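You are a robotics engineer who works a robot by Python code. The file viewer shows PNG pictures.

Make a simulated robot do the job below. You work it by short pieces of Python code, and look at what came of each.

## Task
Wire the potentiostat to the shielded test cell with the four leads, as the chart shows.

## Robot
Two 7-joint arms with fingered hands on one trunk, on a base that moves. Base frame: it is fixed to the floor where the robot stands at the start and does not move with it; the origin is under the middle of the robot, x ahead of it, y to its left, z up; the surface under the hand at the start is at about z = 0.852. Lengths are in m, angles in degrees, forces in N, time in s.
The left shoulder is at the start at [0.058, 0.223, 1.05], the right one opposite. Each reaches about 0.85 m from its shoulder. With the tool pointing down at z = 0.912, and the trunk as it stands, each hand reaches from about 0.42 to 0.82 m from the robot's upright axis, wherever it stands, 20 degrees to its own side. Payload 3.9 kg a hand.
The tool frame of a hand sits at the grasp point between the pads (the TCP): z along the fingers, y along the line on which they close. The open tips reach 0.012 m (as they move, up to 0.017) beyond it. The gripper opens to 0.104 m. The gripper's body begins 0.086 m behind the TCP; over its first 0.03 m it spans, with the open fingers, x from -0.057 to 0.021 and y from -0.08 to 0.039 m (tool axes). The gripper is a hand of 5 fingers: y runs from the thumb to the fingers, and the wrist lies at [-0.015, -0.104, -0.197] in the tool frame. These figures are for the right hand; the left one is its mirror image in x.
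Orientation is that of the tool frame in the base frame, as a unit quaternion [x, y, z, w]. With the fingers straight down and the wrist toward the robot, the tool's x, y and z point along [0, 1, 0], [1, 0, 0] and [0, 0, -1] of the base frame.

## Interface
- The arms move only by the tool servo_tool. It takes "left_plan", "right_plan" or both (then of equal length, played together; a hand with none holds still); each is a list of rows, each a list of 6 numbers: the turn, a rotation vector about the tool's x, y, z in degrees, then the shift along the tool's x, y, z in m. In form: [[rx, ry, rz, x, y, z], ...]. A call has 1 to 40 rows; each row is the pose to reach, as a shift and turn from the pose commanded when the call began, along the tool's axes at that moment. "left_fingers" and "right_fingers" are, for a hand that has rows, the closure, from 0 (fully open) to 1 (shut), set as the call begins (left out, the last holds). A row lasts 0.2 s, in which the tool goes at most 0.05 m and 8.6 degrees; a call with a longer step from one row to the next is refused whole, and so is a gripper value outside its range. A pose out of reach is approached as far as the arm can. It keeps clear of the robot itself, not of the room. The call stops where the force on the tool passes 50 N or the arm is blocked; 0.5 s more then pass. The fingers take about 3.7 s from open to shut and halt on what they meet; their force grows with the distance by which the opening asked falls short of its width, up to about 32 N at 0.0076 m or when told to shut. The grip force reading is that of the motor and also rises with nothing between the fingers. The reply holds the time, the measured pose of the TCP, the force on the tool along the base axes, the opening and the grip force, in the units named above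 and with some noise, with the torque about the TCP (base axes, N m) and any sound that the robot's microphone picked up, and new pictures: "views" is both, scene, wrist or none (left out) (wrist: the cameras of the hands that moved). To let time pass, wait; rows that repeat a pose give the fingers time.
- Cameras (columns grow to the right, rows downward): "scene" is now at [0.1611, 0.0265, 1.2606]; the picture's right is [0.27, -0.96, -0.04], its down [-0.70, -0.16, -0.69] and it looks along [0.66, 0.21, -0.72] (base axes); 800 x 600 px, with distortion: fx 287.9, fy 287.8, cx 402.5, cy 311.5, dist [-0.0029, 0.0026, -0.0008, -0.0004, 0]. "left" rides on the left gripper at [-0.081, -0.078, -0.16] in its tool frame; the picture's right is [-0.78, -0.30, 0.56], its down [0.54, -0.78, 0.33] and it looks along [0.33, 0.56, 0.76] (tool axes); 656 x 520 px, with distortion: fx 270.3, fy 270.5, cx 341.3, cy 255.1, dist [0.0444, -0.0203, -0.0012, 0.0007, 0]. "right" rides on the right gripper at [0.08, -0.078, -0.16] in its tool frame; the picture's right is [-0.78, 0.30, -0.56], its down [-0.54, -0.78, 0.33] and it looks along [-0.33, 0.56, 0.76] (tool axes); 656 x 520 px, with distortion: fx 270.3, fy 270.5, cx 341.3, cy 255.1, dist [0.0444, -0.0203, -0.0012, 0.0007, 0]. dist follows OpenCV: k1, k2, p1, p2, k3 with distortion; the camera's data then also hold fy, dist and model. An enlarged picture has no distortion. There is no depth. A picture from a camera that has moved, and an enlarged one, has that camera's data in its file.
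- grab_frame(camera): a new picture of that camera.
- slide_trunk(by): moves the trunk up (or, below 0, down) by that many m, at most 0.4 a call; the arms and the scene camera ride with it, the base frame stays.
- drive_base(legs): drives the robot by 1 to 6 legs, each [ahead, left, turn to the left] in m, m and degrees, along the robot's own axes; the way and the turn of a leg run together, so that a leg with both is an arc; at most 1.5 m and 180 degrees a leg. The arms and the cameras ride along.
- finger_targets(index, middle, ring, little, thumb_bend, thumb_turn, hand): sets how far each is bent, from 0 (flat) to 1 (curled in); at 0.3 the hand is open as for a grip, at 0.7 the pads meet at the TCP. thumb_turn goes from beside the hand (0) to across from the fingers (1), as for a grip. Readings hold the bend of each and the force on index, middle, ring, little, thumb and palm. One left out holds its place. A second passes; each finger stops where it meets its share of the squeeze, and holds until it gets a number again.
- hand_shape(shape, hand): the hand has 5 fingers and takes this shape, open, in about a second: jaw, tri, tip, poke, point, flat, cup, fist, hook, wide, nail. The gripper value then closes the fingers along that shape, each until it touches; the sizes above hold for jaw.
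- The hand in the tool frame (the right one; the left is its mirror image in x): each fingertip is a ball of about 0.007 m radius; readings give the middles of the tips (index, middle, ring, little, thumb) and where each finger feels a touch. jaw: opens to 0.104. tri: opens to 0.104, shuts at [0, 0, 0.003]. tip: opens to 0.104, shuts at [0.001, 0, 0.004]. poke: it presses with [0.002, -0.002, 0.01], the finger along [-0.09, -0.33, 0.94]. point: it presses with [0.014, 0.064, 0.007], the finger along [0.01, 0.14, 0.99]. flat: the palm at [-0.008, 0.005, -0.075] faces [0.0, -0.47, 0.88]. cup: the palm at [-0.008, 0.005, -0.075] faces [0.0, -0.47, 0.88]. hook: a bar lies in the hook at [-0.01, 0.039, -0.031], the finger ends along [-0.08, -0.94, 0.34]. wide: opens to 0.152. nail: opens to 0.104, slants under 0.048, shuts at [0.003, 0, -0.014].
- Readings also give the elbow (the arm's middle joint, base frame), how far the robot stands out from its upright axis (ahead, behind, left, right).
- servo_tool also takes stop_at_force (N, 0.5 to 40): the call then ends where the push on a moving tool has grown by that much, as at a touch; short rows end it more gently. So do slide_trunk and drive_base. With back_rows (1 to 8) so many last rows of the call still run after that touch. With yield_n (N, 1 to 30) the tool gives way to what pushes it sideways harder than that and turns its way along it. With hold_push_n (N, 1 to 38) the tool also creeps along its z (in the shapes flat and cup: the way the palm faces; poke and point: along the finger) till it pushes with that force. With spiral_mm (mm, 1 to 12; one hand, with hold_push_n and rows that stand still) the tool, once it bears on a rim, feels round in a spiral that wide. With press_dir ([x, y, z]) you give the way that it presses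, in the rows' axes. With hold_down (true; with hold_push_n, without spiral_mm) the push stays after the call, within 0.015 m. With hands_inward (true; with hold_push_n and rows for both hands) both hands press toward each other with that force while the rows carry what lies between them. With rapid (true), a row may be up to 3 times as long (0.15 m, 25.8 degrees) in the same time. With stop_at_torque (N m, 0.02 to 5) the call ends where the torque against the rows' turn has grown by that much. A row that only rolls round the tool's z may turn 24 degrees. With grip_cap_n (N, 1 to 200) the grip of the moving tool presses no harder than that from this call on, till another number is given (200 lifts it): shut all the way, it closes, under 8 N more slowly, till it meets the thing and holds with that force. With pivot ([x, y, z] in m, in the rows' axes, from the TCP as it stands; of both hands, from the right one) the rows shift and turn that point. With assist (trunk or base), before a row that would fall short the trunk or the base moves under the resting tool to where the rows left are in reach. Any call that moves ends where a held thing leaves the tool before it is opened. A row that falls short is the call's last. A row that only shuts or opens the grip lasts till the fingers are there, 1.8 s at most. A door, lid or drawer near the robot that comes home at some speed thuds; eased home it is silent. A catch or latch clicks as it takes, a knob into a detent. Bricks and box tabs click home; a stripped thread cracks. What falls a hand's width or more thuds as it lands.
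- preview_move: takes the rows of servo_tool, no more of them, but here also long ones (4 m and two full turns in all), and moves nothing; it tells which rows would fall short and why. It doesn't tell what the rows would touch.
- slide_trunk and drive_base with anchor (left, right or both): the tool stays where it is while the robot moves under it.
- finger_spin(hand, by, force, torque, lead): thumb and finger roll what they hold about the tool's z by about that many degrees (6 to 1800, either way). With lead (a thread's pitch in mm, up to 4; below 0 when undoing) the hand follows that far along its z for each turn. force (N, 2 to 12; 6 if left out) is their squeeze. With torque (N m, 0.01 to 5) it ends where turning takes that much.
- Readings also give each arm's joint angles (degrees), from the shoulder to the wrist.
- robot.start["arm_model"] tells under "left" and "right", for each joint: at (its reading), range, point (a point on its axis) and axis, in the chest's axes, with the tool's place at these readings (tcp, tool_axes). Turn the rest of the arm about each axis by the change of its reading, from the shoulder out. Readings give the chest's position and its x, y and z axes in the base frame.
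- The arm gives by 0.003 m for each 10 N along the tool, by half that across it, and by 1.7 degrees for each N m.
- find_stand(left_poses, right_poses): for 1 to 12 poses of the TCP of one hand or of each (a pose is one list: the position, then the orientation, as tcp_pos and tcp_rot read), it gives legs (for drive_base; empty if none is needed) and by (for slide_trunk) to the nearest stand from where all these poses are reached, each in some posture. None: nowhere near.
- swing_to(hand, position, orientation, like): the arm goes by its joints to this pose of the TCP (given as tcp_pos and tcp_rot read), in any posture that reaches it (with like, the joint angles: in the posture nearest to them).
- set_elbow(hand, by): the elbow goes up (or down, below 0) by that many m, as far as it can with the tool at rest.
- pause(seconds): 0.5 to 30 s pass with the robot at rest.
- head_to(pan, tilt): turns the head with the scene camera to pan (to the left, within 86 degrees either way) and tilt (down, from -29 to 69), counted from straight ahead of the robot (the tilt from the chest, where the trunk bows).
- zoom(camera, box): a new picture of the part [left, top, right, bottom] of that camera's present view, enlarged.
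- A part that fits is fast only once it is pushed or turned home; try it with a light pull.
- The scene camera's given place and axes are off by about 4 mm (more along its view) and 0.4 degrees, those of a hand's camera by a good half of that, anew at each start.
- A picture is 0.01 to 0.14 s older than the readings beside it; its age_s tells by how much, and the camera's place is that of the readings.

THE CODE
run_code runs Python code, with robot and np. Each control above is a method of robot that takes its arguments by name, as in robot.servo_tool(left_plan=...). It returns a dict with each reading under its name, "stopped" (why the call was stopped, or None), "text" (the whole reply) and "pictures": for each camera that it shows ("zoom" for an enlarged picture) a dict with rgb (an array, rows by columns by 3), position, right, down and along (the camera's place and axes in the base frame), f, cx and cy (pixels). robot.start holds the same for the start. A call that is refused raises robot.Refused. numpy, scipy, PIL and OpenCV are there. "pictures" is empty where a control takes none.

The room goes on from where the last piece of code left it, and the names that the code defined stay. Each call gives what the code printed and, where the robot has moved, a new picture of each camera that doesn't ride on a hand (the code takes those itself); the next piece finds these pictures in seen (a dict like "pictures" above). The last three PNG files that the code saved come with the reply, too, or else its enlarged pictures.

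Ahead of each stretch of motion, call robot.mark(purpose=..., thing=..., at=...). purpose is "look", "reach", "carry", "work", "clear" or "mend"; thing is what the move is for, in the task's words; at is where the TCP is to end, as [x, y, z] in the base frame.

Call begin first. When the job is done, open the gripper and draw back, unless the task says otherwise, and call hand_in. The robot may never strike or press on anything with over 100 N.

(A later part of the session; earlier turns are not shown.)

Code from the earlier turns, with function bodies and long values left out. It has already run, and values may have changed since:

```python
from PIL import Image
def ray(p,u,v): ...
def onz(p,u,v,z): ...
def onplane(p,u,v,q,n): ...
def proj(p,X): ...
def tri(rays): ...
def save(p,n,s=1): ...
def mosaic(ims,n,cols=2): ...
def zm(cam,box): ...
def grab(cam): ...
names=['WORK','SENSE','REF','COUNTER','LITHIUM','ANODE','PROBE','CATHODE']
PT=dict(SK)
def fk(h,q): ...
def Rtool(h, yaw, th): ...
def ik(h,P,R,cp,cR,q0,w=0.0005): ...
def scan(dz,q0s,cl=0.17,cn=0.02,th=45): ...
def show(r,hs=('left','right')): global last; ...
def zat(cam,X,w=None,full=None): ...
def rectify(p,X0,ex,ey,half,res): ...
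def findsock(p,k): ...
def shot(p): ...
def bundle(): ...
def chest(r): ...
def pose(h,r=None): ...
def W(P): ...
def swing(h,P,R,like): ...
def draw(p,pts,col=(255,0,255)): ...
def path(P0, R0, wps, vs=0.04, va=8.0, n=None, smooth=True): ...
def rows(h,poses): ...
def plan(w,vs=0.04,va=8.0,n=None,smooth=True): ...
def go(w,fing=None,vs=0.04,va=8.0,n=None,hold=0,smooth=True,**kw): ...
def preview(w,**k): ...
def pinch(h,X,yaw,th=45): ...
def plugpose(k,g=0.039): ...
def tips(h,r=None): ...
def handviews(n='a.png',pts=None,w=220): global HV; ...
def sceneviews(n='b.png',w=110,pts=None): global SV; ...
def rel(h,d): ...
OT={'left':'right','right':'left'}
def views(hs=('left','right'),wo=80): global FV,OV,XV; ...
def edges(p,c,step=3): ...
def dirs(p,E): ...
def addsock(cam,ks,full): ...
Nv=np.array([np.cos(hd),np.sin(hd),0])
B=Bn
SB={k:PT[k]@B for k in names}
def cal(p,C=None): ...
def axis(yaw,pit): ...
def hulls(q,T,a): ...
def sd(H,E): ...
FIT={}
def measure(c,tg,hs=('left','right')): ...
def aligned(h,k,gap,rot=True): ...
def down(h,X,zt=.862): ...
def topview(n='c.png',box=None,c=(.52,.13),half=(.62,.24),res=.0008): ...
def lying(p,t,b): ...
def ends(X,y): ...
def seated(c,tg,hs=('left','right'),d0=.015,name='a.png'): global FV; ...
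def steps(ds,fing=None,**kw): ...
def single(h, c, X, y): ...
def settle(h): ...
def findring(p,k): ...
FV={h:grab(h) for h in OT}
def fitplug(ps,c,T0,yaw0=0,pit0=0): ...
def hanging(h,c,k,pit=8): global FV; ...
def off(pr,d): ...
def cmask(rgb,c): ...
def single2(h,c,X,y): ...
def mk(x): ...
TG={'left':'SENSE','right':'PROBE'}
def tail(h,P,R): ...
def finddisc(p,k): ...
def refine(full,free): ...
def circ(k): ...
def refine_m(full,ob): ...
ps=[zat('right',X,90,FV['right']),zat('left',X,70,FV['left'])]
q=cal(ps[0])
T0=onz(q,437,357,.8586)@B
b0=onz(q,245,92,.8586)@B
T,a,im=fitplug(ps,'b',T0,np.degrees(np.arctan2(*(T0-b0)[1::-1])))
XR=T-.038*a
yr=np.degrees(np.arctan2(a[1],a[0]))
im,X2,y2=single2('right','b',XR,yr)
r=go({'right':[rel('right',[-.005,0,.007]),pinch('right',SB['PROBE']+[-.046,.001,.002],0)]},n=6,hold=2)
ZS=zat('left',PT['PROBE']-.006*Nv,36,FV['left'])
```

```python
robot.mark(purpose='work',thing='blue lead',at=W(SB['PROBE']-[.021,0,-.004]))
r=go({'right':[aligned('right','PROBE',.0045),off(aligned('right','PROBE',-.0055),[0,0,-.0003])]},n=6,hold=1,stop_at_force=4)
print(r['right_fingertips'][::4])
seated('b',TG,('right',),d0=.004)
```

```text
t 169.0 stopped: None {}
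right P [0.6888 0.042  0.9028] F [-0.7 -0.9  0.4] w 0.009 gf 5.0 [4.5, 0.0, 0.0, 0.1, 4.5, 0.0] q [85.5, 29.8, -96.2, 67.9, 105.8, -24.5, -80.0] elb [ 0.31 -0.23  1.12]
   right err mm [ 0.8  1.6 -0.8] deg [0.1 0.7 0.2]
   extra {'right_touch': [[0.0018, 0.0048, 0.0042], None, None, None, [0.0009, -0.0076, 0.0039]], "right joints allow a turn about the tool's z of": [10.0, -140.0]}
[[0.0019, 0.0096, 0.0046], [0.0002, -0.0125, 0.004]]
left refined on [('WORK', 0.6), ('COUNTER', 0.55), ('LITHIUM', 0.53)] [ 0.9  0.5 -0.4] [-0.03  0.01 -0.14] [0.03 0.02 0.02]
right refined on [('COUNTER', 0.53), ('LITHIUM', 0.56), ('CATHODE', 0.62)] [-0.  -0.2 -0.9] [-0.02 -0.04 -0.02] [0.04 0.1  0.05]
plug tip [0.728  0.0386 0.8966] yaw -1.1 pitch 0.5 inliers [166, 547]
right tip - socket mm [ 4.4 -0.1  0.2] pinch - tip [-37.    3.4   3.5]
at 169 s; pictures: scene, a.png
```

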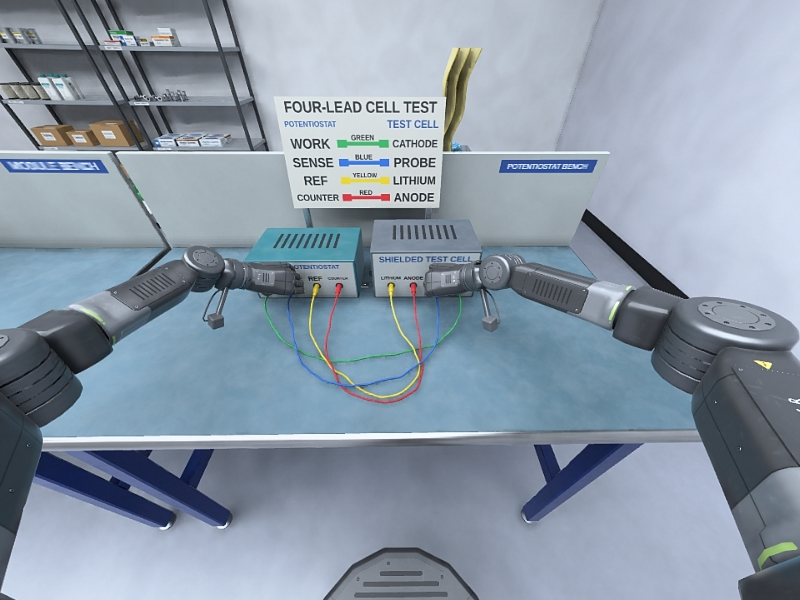

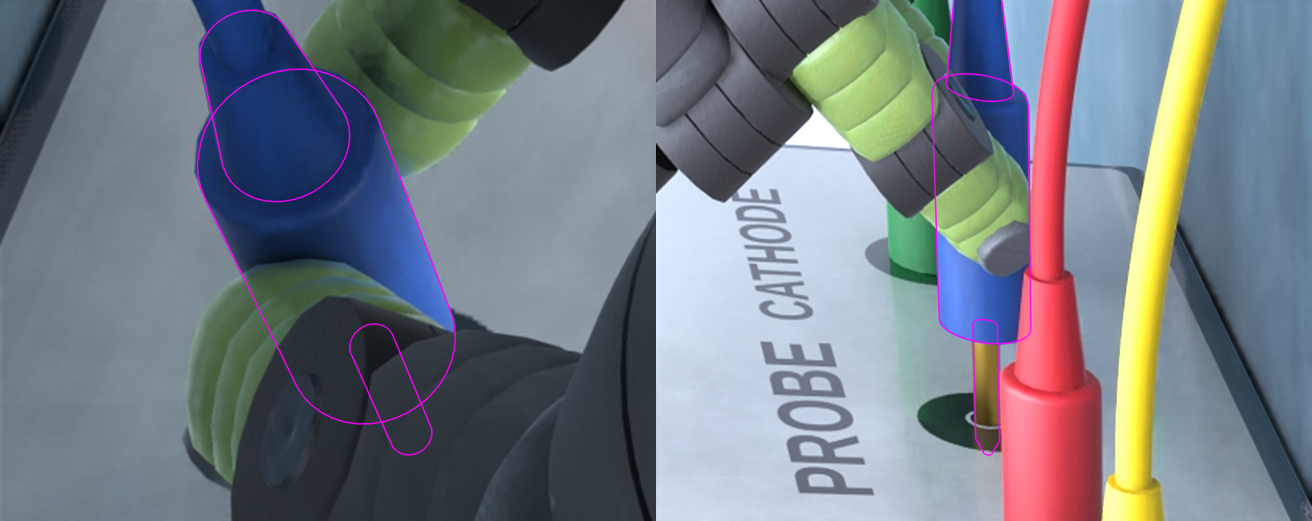

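```python
r=go({'right':[rel('right',[.004,-.0008,0]),rel('right',[.0215,-.0035,.0005])]},n=8,vs=.002,hold=2,stop_at_force=20,fing=1.0,grip_cap_n=20)
print(r['right_fingertips'][::4])
seated('b',TG,('right',),d0=.017)
```

```text
t 171.2 stopped: None {'heard': 'snap'}
right P [0.7039 0.04   0.9033] F [-13.4   1.5   2.8] w 0.0067 gf 19.6 [19.8, 0.0, 0.1, 0.0, 19.0, 0.1] q [83.2, 26.8, -91.2, 60.5, 109.6, -28.9, -87.6] elb [ 0.32 -0.22  1.1 ]
   right err mm [-5.5  3.1 -0.8] deg [0.1 1.1 0.5]
   extra {'left_mean force': [0.21, -0.09, -0.07], 'right_mean force': [-13.43, -1.43, 2.58], 'right_touch': [[0.0032, 0.0057, 0.0053], None, None, None, [0.0035, -0.0064, 0.0033]], "right joints allow a turn about the tool's z of": [20.0, -70.0], 'heard': 'snap'}
[[0.0016, 0.0086, 0.0042], [0.0022, -0.0104, 0.0014]]
left refined on [('WORK', 0.59), ('COUNTER', 0.55), ('LITHIUM', 0.54)] [ 0.  -0.2  0.2] [ 0.03 -0.04 -0.08] [0.03 0.02 0.  ]
right refined on [('COUNTER', 0.55), ('LITHIUM', 0.55), ('CATHODE', 0.63)] [ 0.5  0.3 -1.7] [-0.02  0.05 -0.11] [0.02 0.03 0.04]
plug tip [0.7414 0.0392 0.8968] yaw 0.8 pitch 1.3 inliers [151, 296]
right tip - socket mm [17.9  0.5  0.4] pinch - tip [-35.3   0.8   3.7]
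at 171 s; pictures: scene, a.png
```

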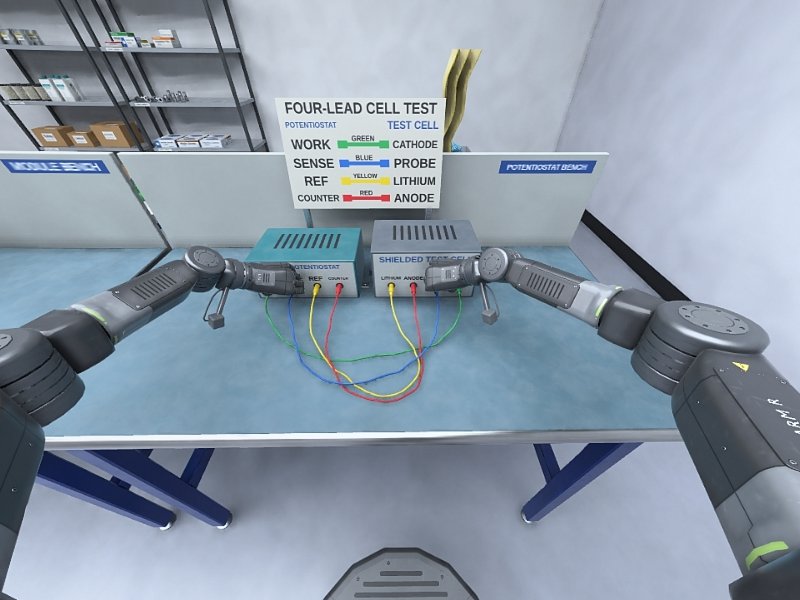

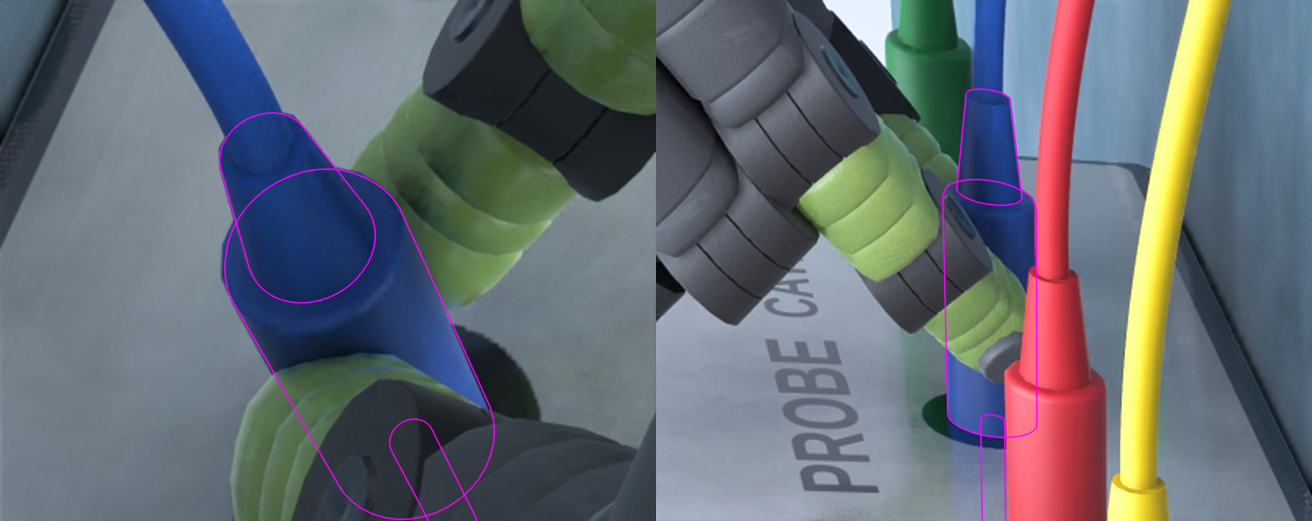

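```python
d=np.array([-.0098,.002,-.0005])
r=steps({'right':[d*s for s in(.7,1,1,1)]},fing=1.0,grip_cap_n=8)
robot.mark(purpose='clear',thing='blue lead',at=W([.66,.038,.96]))
r=steps({'right':[np.zeros(3)]},fing=.75)
r=go({h:[rel(h,[-.008,0,.03]),rel(h,[-.04,0,.06])] for h in OT},n=4,hold=1)
FV={h:grab(h) for h in OT};FS=grab('scene')
for h in OT:refine(FV[h],[])
mosaic([FV[h]['rgb'] for h in OT],'a.png')
mosaic([zat('right',(PT['SENSE']+PT['REF'])/2-.02*Nv,130,FV['right'])['rgb'],zat('left',(PT['ANODE']+PT['PROBE'])/2-.02*Nv,130,FV['left'])['rgb']],'b.png')
```

```text
t 172.5 stopped: None {}
right P [0.7005 0.0393 0.9027] F [1.1 0.4 1.2] w 0.0071 gf 3.4 [4.0, 0.0, 0.0, 0.0, 3.2, 0.1] q [83.9, 28.1, -92.8, 63.5, 107.5, -26.9, -84.3] elb [ 0.32 -0.22  1.11]
   right err [ 0.9  0.3 -0.9] meanF [1.1 1.2 0.7] [[0.0008, 0.0108, 0.0047], [0.0002, -0.012, 0.0025]] [[0.0021, 0.0061, 0.0058], [0.0005, -0.0074, 0.0039]]
t 174.1 stopped: None {}
right P [0.6996 0.0394 0.9022] F [-1.   0.4 -0.4] w 0.0268 gf 0.0 [0.0, 0.1, 0.0, 0.0, 0.0, 0.0] q [83.8, 28.1, -92.7, 63.5, 107.5, -27.0, -84.5] elb [ 0.32 -0.22  1.11]
   right err [-0.   0.4 -1.4] meanF [0.5 0.4 0.4] [[-0.0003, 0.0203, 0.0038], [0.0005, -0.0217, 0.0029]] [0, 0]
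t 175.8 stopped: None {}
left P [0.6599 0.4196 0.9572] F [-0.1 -0.5  0.5] w 0.028 gf 0.0 [0.0, 0.0, 0.1, 0.0, 0.0, 0.1] q [90.1, 52.1, -93.8, 70.9, 130.0, -39.8, -109.1] elb [0.25 0.61 1.14]
right P [0.6606 0.0377 0.9626] F [-0.4  1.1  0.7] w 0.0267 gf 0.1 [0.0, 0.0, 0.0, 0.0, 0.0, 0.1] q [94.8, 35.2, -100.5, 79.6, 100.1, -25.9, -66.5] elb [ 0.3  -0.26  1.16]
   left err mm [ 0.6  0.7 -0.6] deg [ 0.2 -0.4  0.1]
   right err mm [ 0.9 -1.3 -1. ] deg [0.3 0.8 0. ]
   extra {"left joints allow a turn about the tool's z of": [130.0, -90.0], "right joints allow a turn about the tool's z of": [10.0, -150.0]}
left refined on [('WORK', 0.6), ('SENSE', 0.6), ('REF', 0.57), ('COUNTER', 0.56), ('LITHIUM', 0.53), ('ANODE', 0.51), ('PROBE', 0.45)] [ 0.5 -0.1  0.8] [ 0.01  0.05 -0.11] [0.03 0.07 0.04 0.07 0.08 0.02 0.05]
right refined on [('SENSE', 0.46), ('REF', 0.5), ('COUNTER', 0.51), ('LITHIUM', 0.52), ('ANODE', 0.51), ('PROBE', 0.54), ('CATHODE', 0.59)] [ 0.2  0.5 -0.2] [-0.06  0.02 -0.07] [0.11 0.13 0.02 0.03 0.02 0.04 0.03]
at 176 s; pictures: scene, a.png, b.png
```

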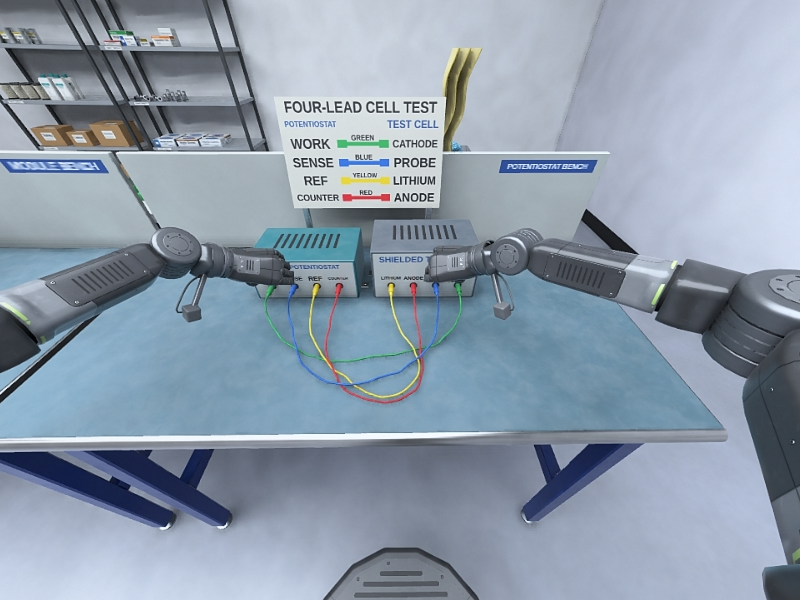

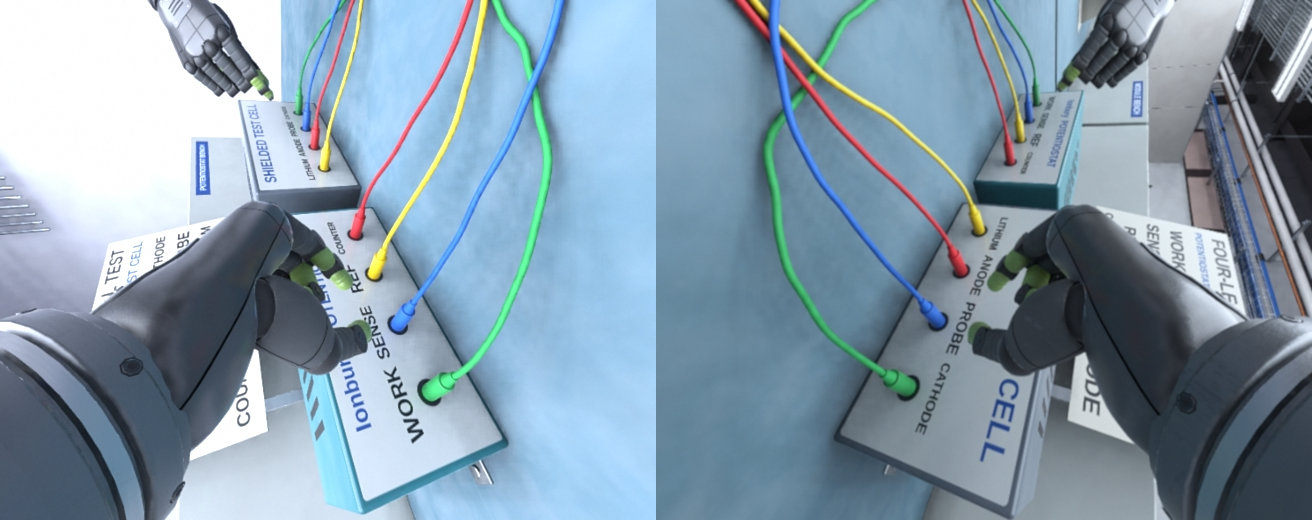

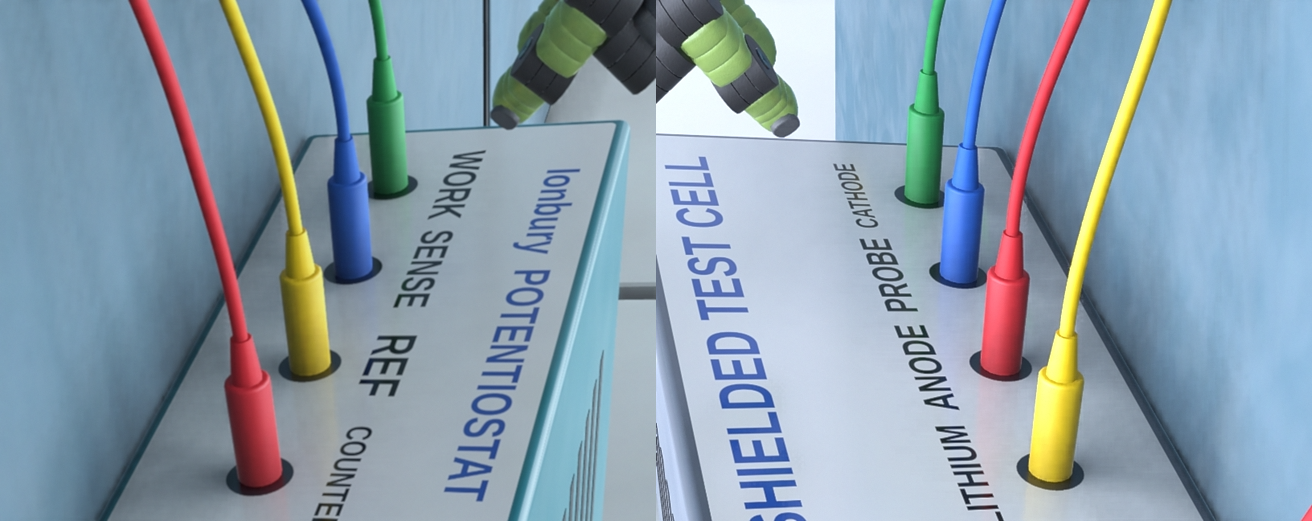

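```python
col=dict(zip(names,'gbyryrbg'));ims=[]
for k in names:
    h='left' if names.index(k)<4 else 'right';X=PT[k]-.02*Nv;dist=np.dot(X-FV[OT[h]]['position'],FV[OT[h]]['along'])
    T,a,im=fitplug([zat(h,X,70,FV[h]),zat(OT[h],X,22/dist,FV[OT[h]])],col[k],SB[k]+[.0175,0,0]);print(k,((T-SB[k])*1000).round(1))
    ims.append(zat(OT[h],PT[k]-.004*Nv,11/dist,FV[OT[h]])['rgb'][100:420,148:508])
mosaic(ims,'a.png',4)
```

```text
plug tip [0.741  0.4791 0.8971] yaw 0.3 pitch 1.1 inliers [170, 563]
WORK [17.4  0.4  0.7]
plug tip [0.7414 0.419  0.8968] yaw 0.1 pitch 0.1 inliers [128, 668]
SENSE [17.8  0.3  0.4]
plug tip [0.7412 0.3591 0.8968] yaw 0.8 pitch 0.2 inliers [186, 597]
REF [17.7  0.4  0.4]
plug tip [0.7407 0.2989 0.8968] yaw 0.2 pitch 0.0 inliers [185, 617]
COUNTER [17.2  0.2  0.4]
plug tip [0.7408 0.159  0.8967] yaw 0.2 pitch 0.0 inliers [147, 671]
LITHIUM [17.2  0.3  0.3]
plug tip [0.7412 0.0989 0.8968] yaw -0.2 pitch 0.3 inliers [172, 715]
ANODE [17.7  0.2  0.4]
plug tip [0.7412 0.0389 0.8967] yaw 0.5 pitch 0.9 inliers [140, 688]
PROBE [17.7  0.2  0.3]
plug tip [ 0.7411 -0.0211  0.8968] yaw 0.1 pitch 0.9 inliers [166, 673]
CATHODE [17.6  0.2  0.4]
at 176 s; pictures: a.png
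```

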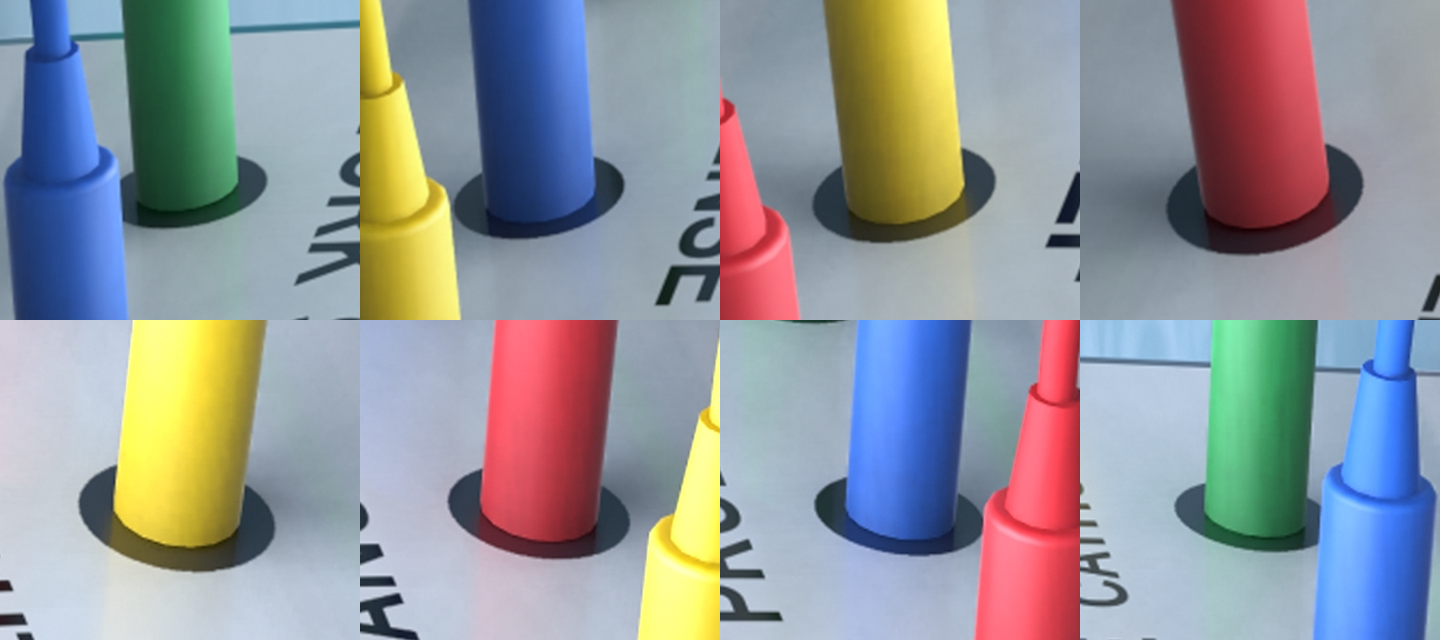

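```python
robot.mark(purpose='clear',thing='leads',at=W([.52,-.12,1.06]))
w={'left':[pinch('left',[.53,.54,1.06],25)],'right':[pinch('right',[.52,-.14,1.06],-25)]}
pl=plan(w,n=9);t=robot.preview_move(**{h+'_plan':rows(h,pl[h]) for h in w})['text'];assert t.startswith('every row'),t
r=go(w,n=9,fing=0.0)
save(zm('scene',[215,85,525,420]),'a.png');save(zm('scene',[240,215,490,340]),'b.png')
```

```text
t 178.2 stopped: None {}
left P [0.5262 0.5364 1.0639] F [ 0.3  0.3 -0.6] w 0.0972 gf 0.1 [0.0, 0.0, 0.1, 0.0, 0.1, 0.0] q [116.3, 83.6, -105.0, 107.9, 91.2, -41.3, -54.6] elb [0.08 0.69 1.18]
right P [ 0.5192 -0.1402  1.0624] F [-0.2  0.   0.1] w 0.0916 gf 0.0 [0.1, 0.0, 0.0, 0.1, 0.0, 0.0] q [118.3, 70.9, -108.6, 119.1, 69.7, -42.0, -21.0] elb [ 0.13 -0.39  1.21]
   left err mm [-1.8 -2.7  1.1] deg [ 0.  -0.1 -0.1]
   right err mm [ 1.3 -1.2 -0.3] deg [0.1 0.3 0.3]
   extra {"left joints allow a turn about the tool's z of": [180.0, -20.0], "right joints allow a turn about the tool's z of": [110.0, -200.0]}
at 179 s; pictures: scene, a.png, b.png
```

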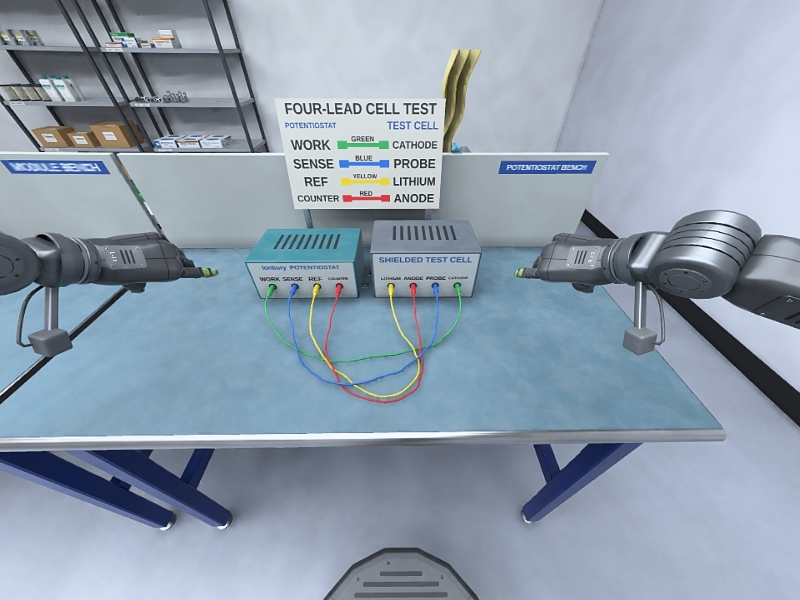

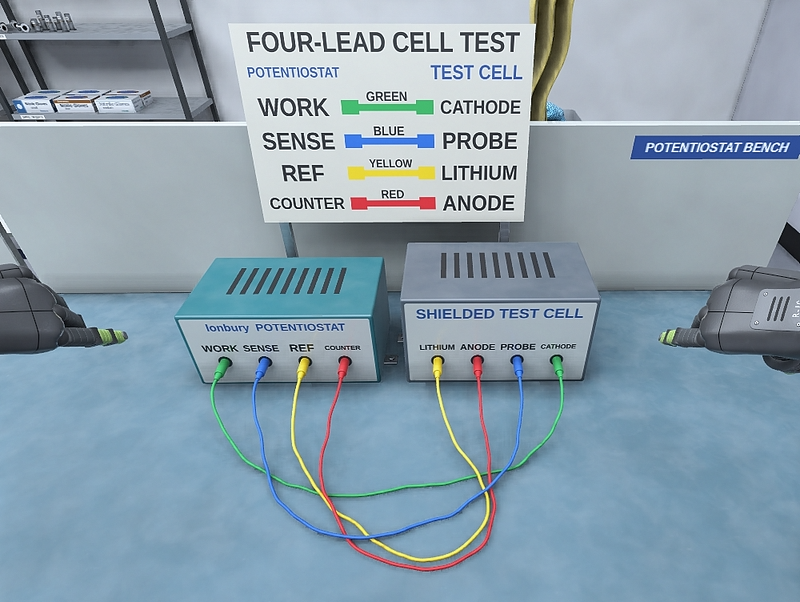

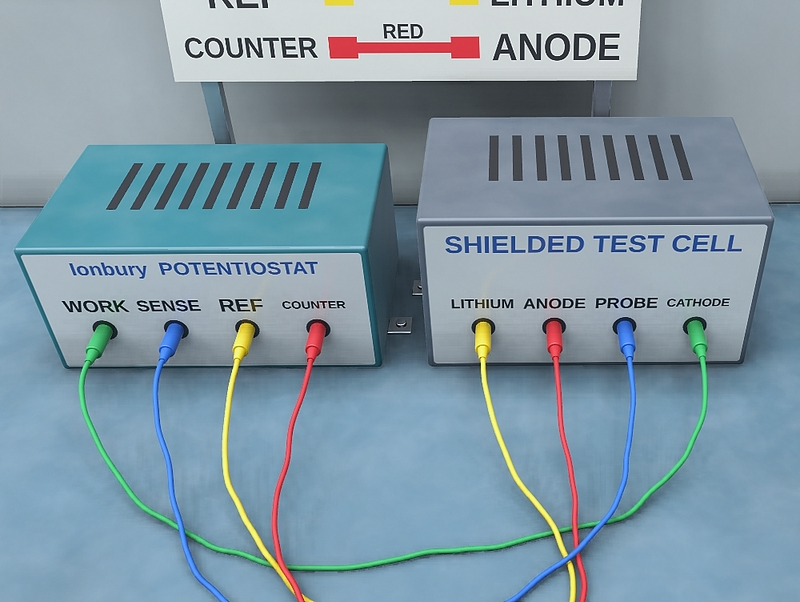

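Request:
hand_in()

```text
Handed in.
```

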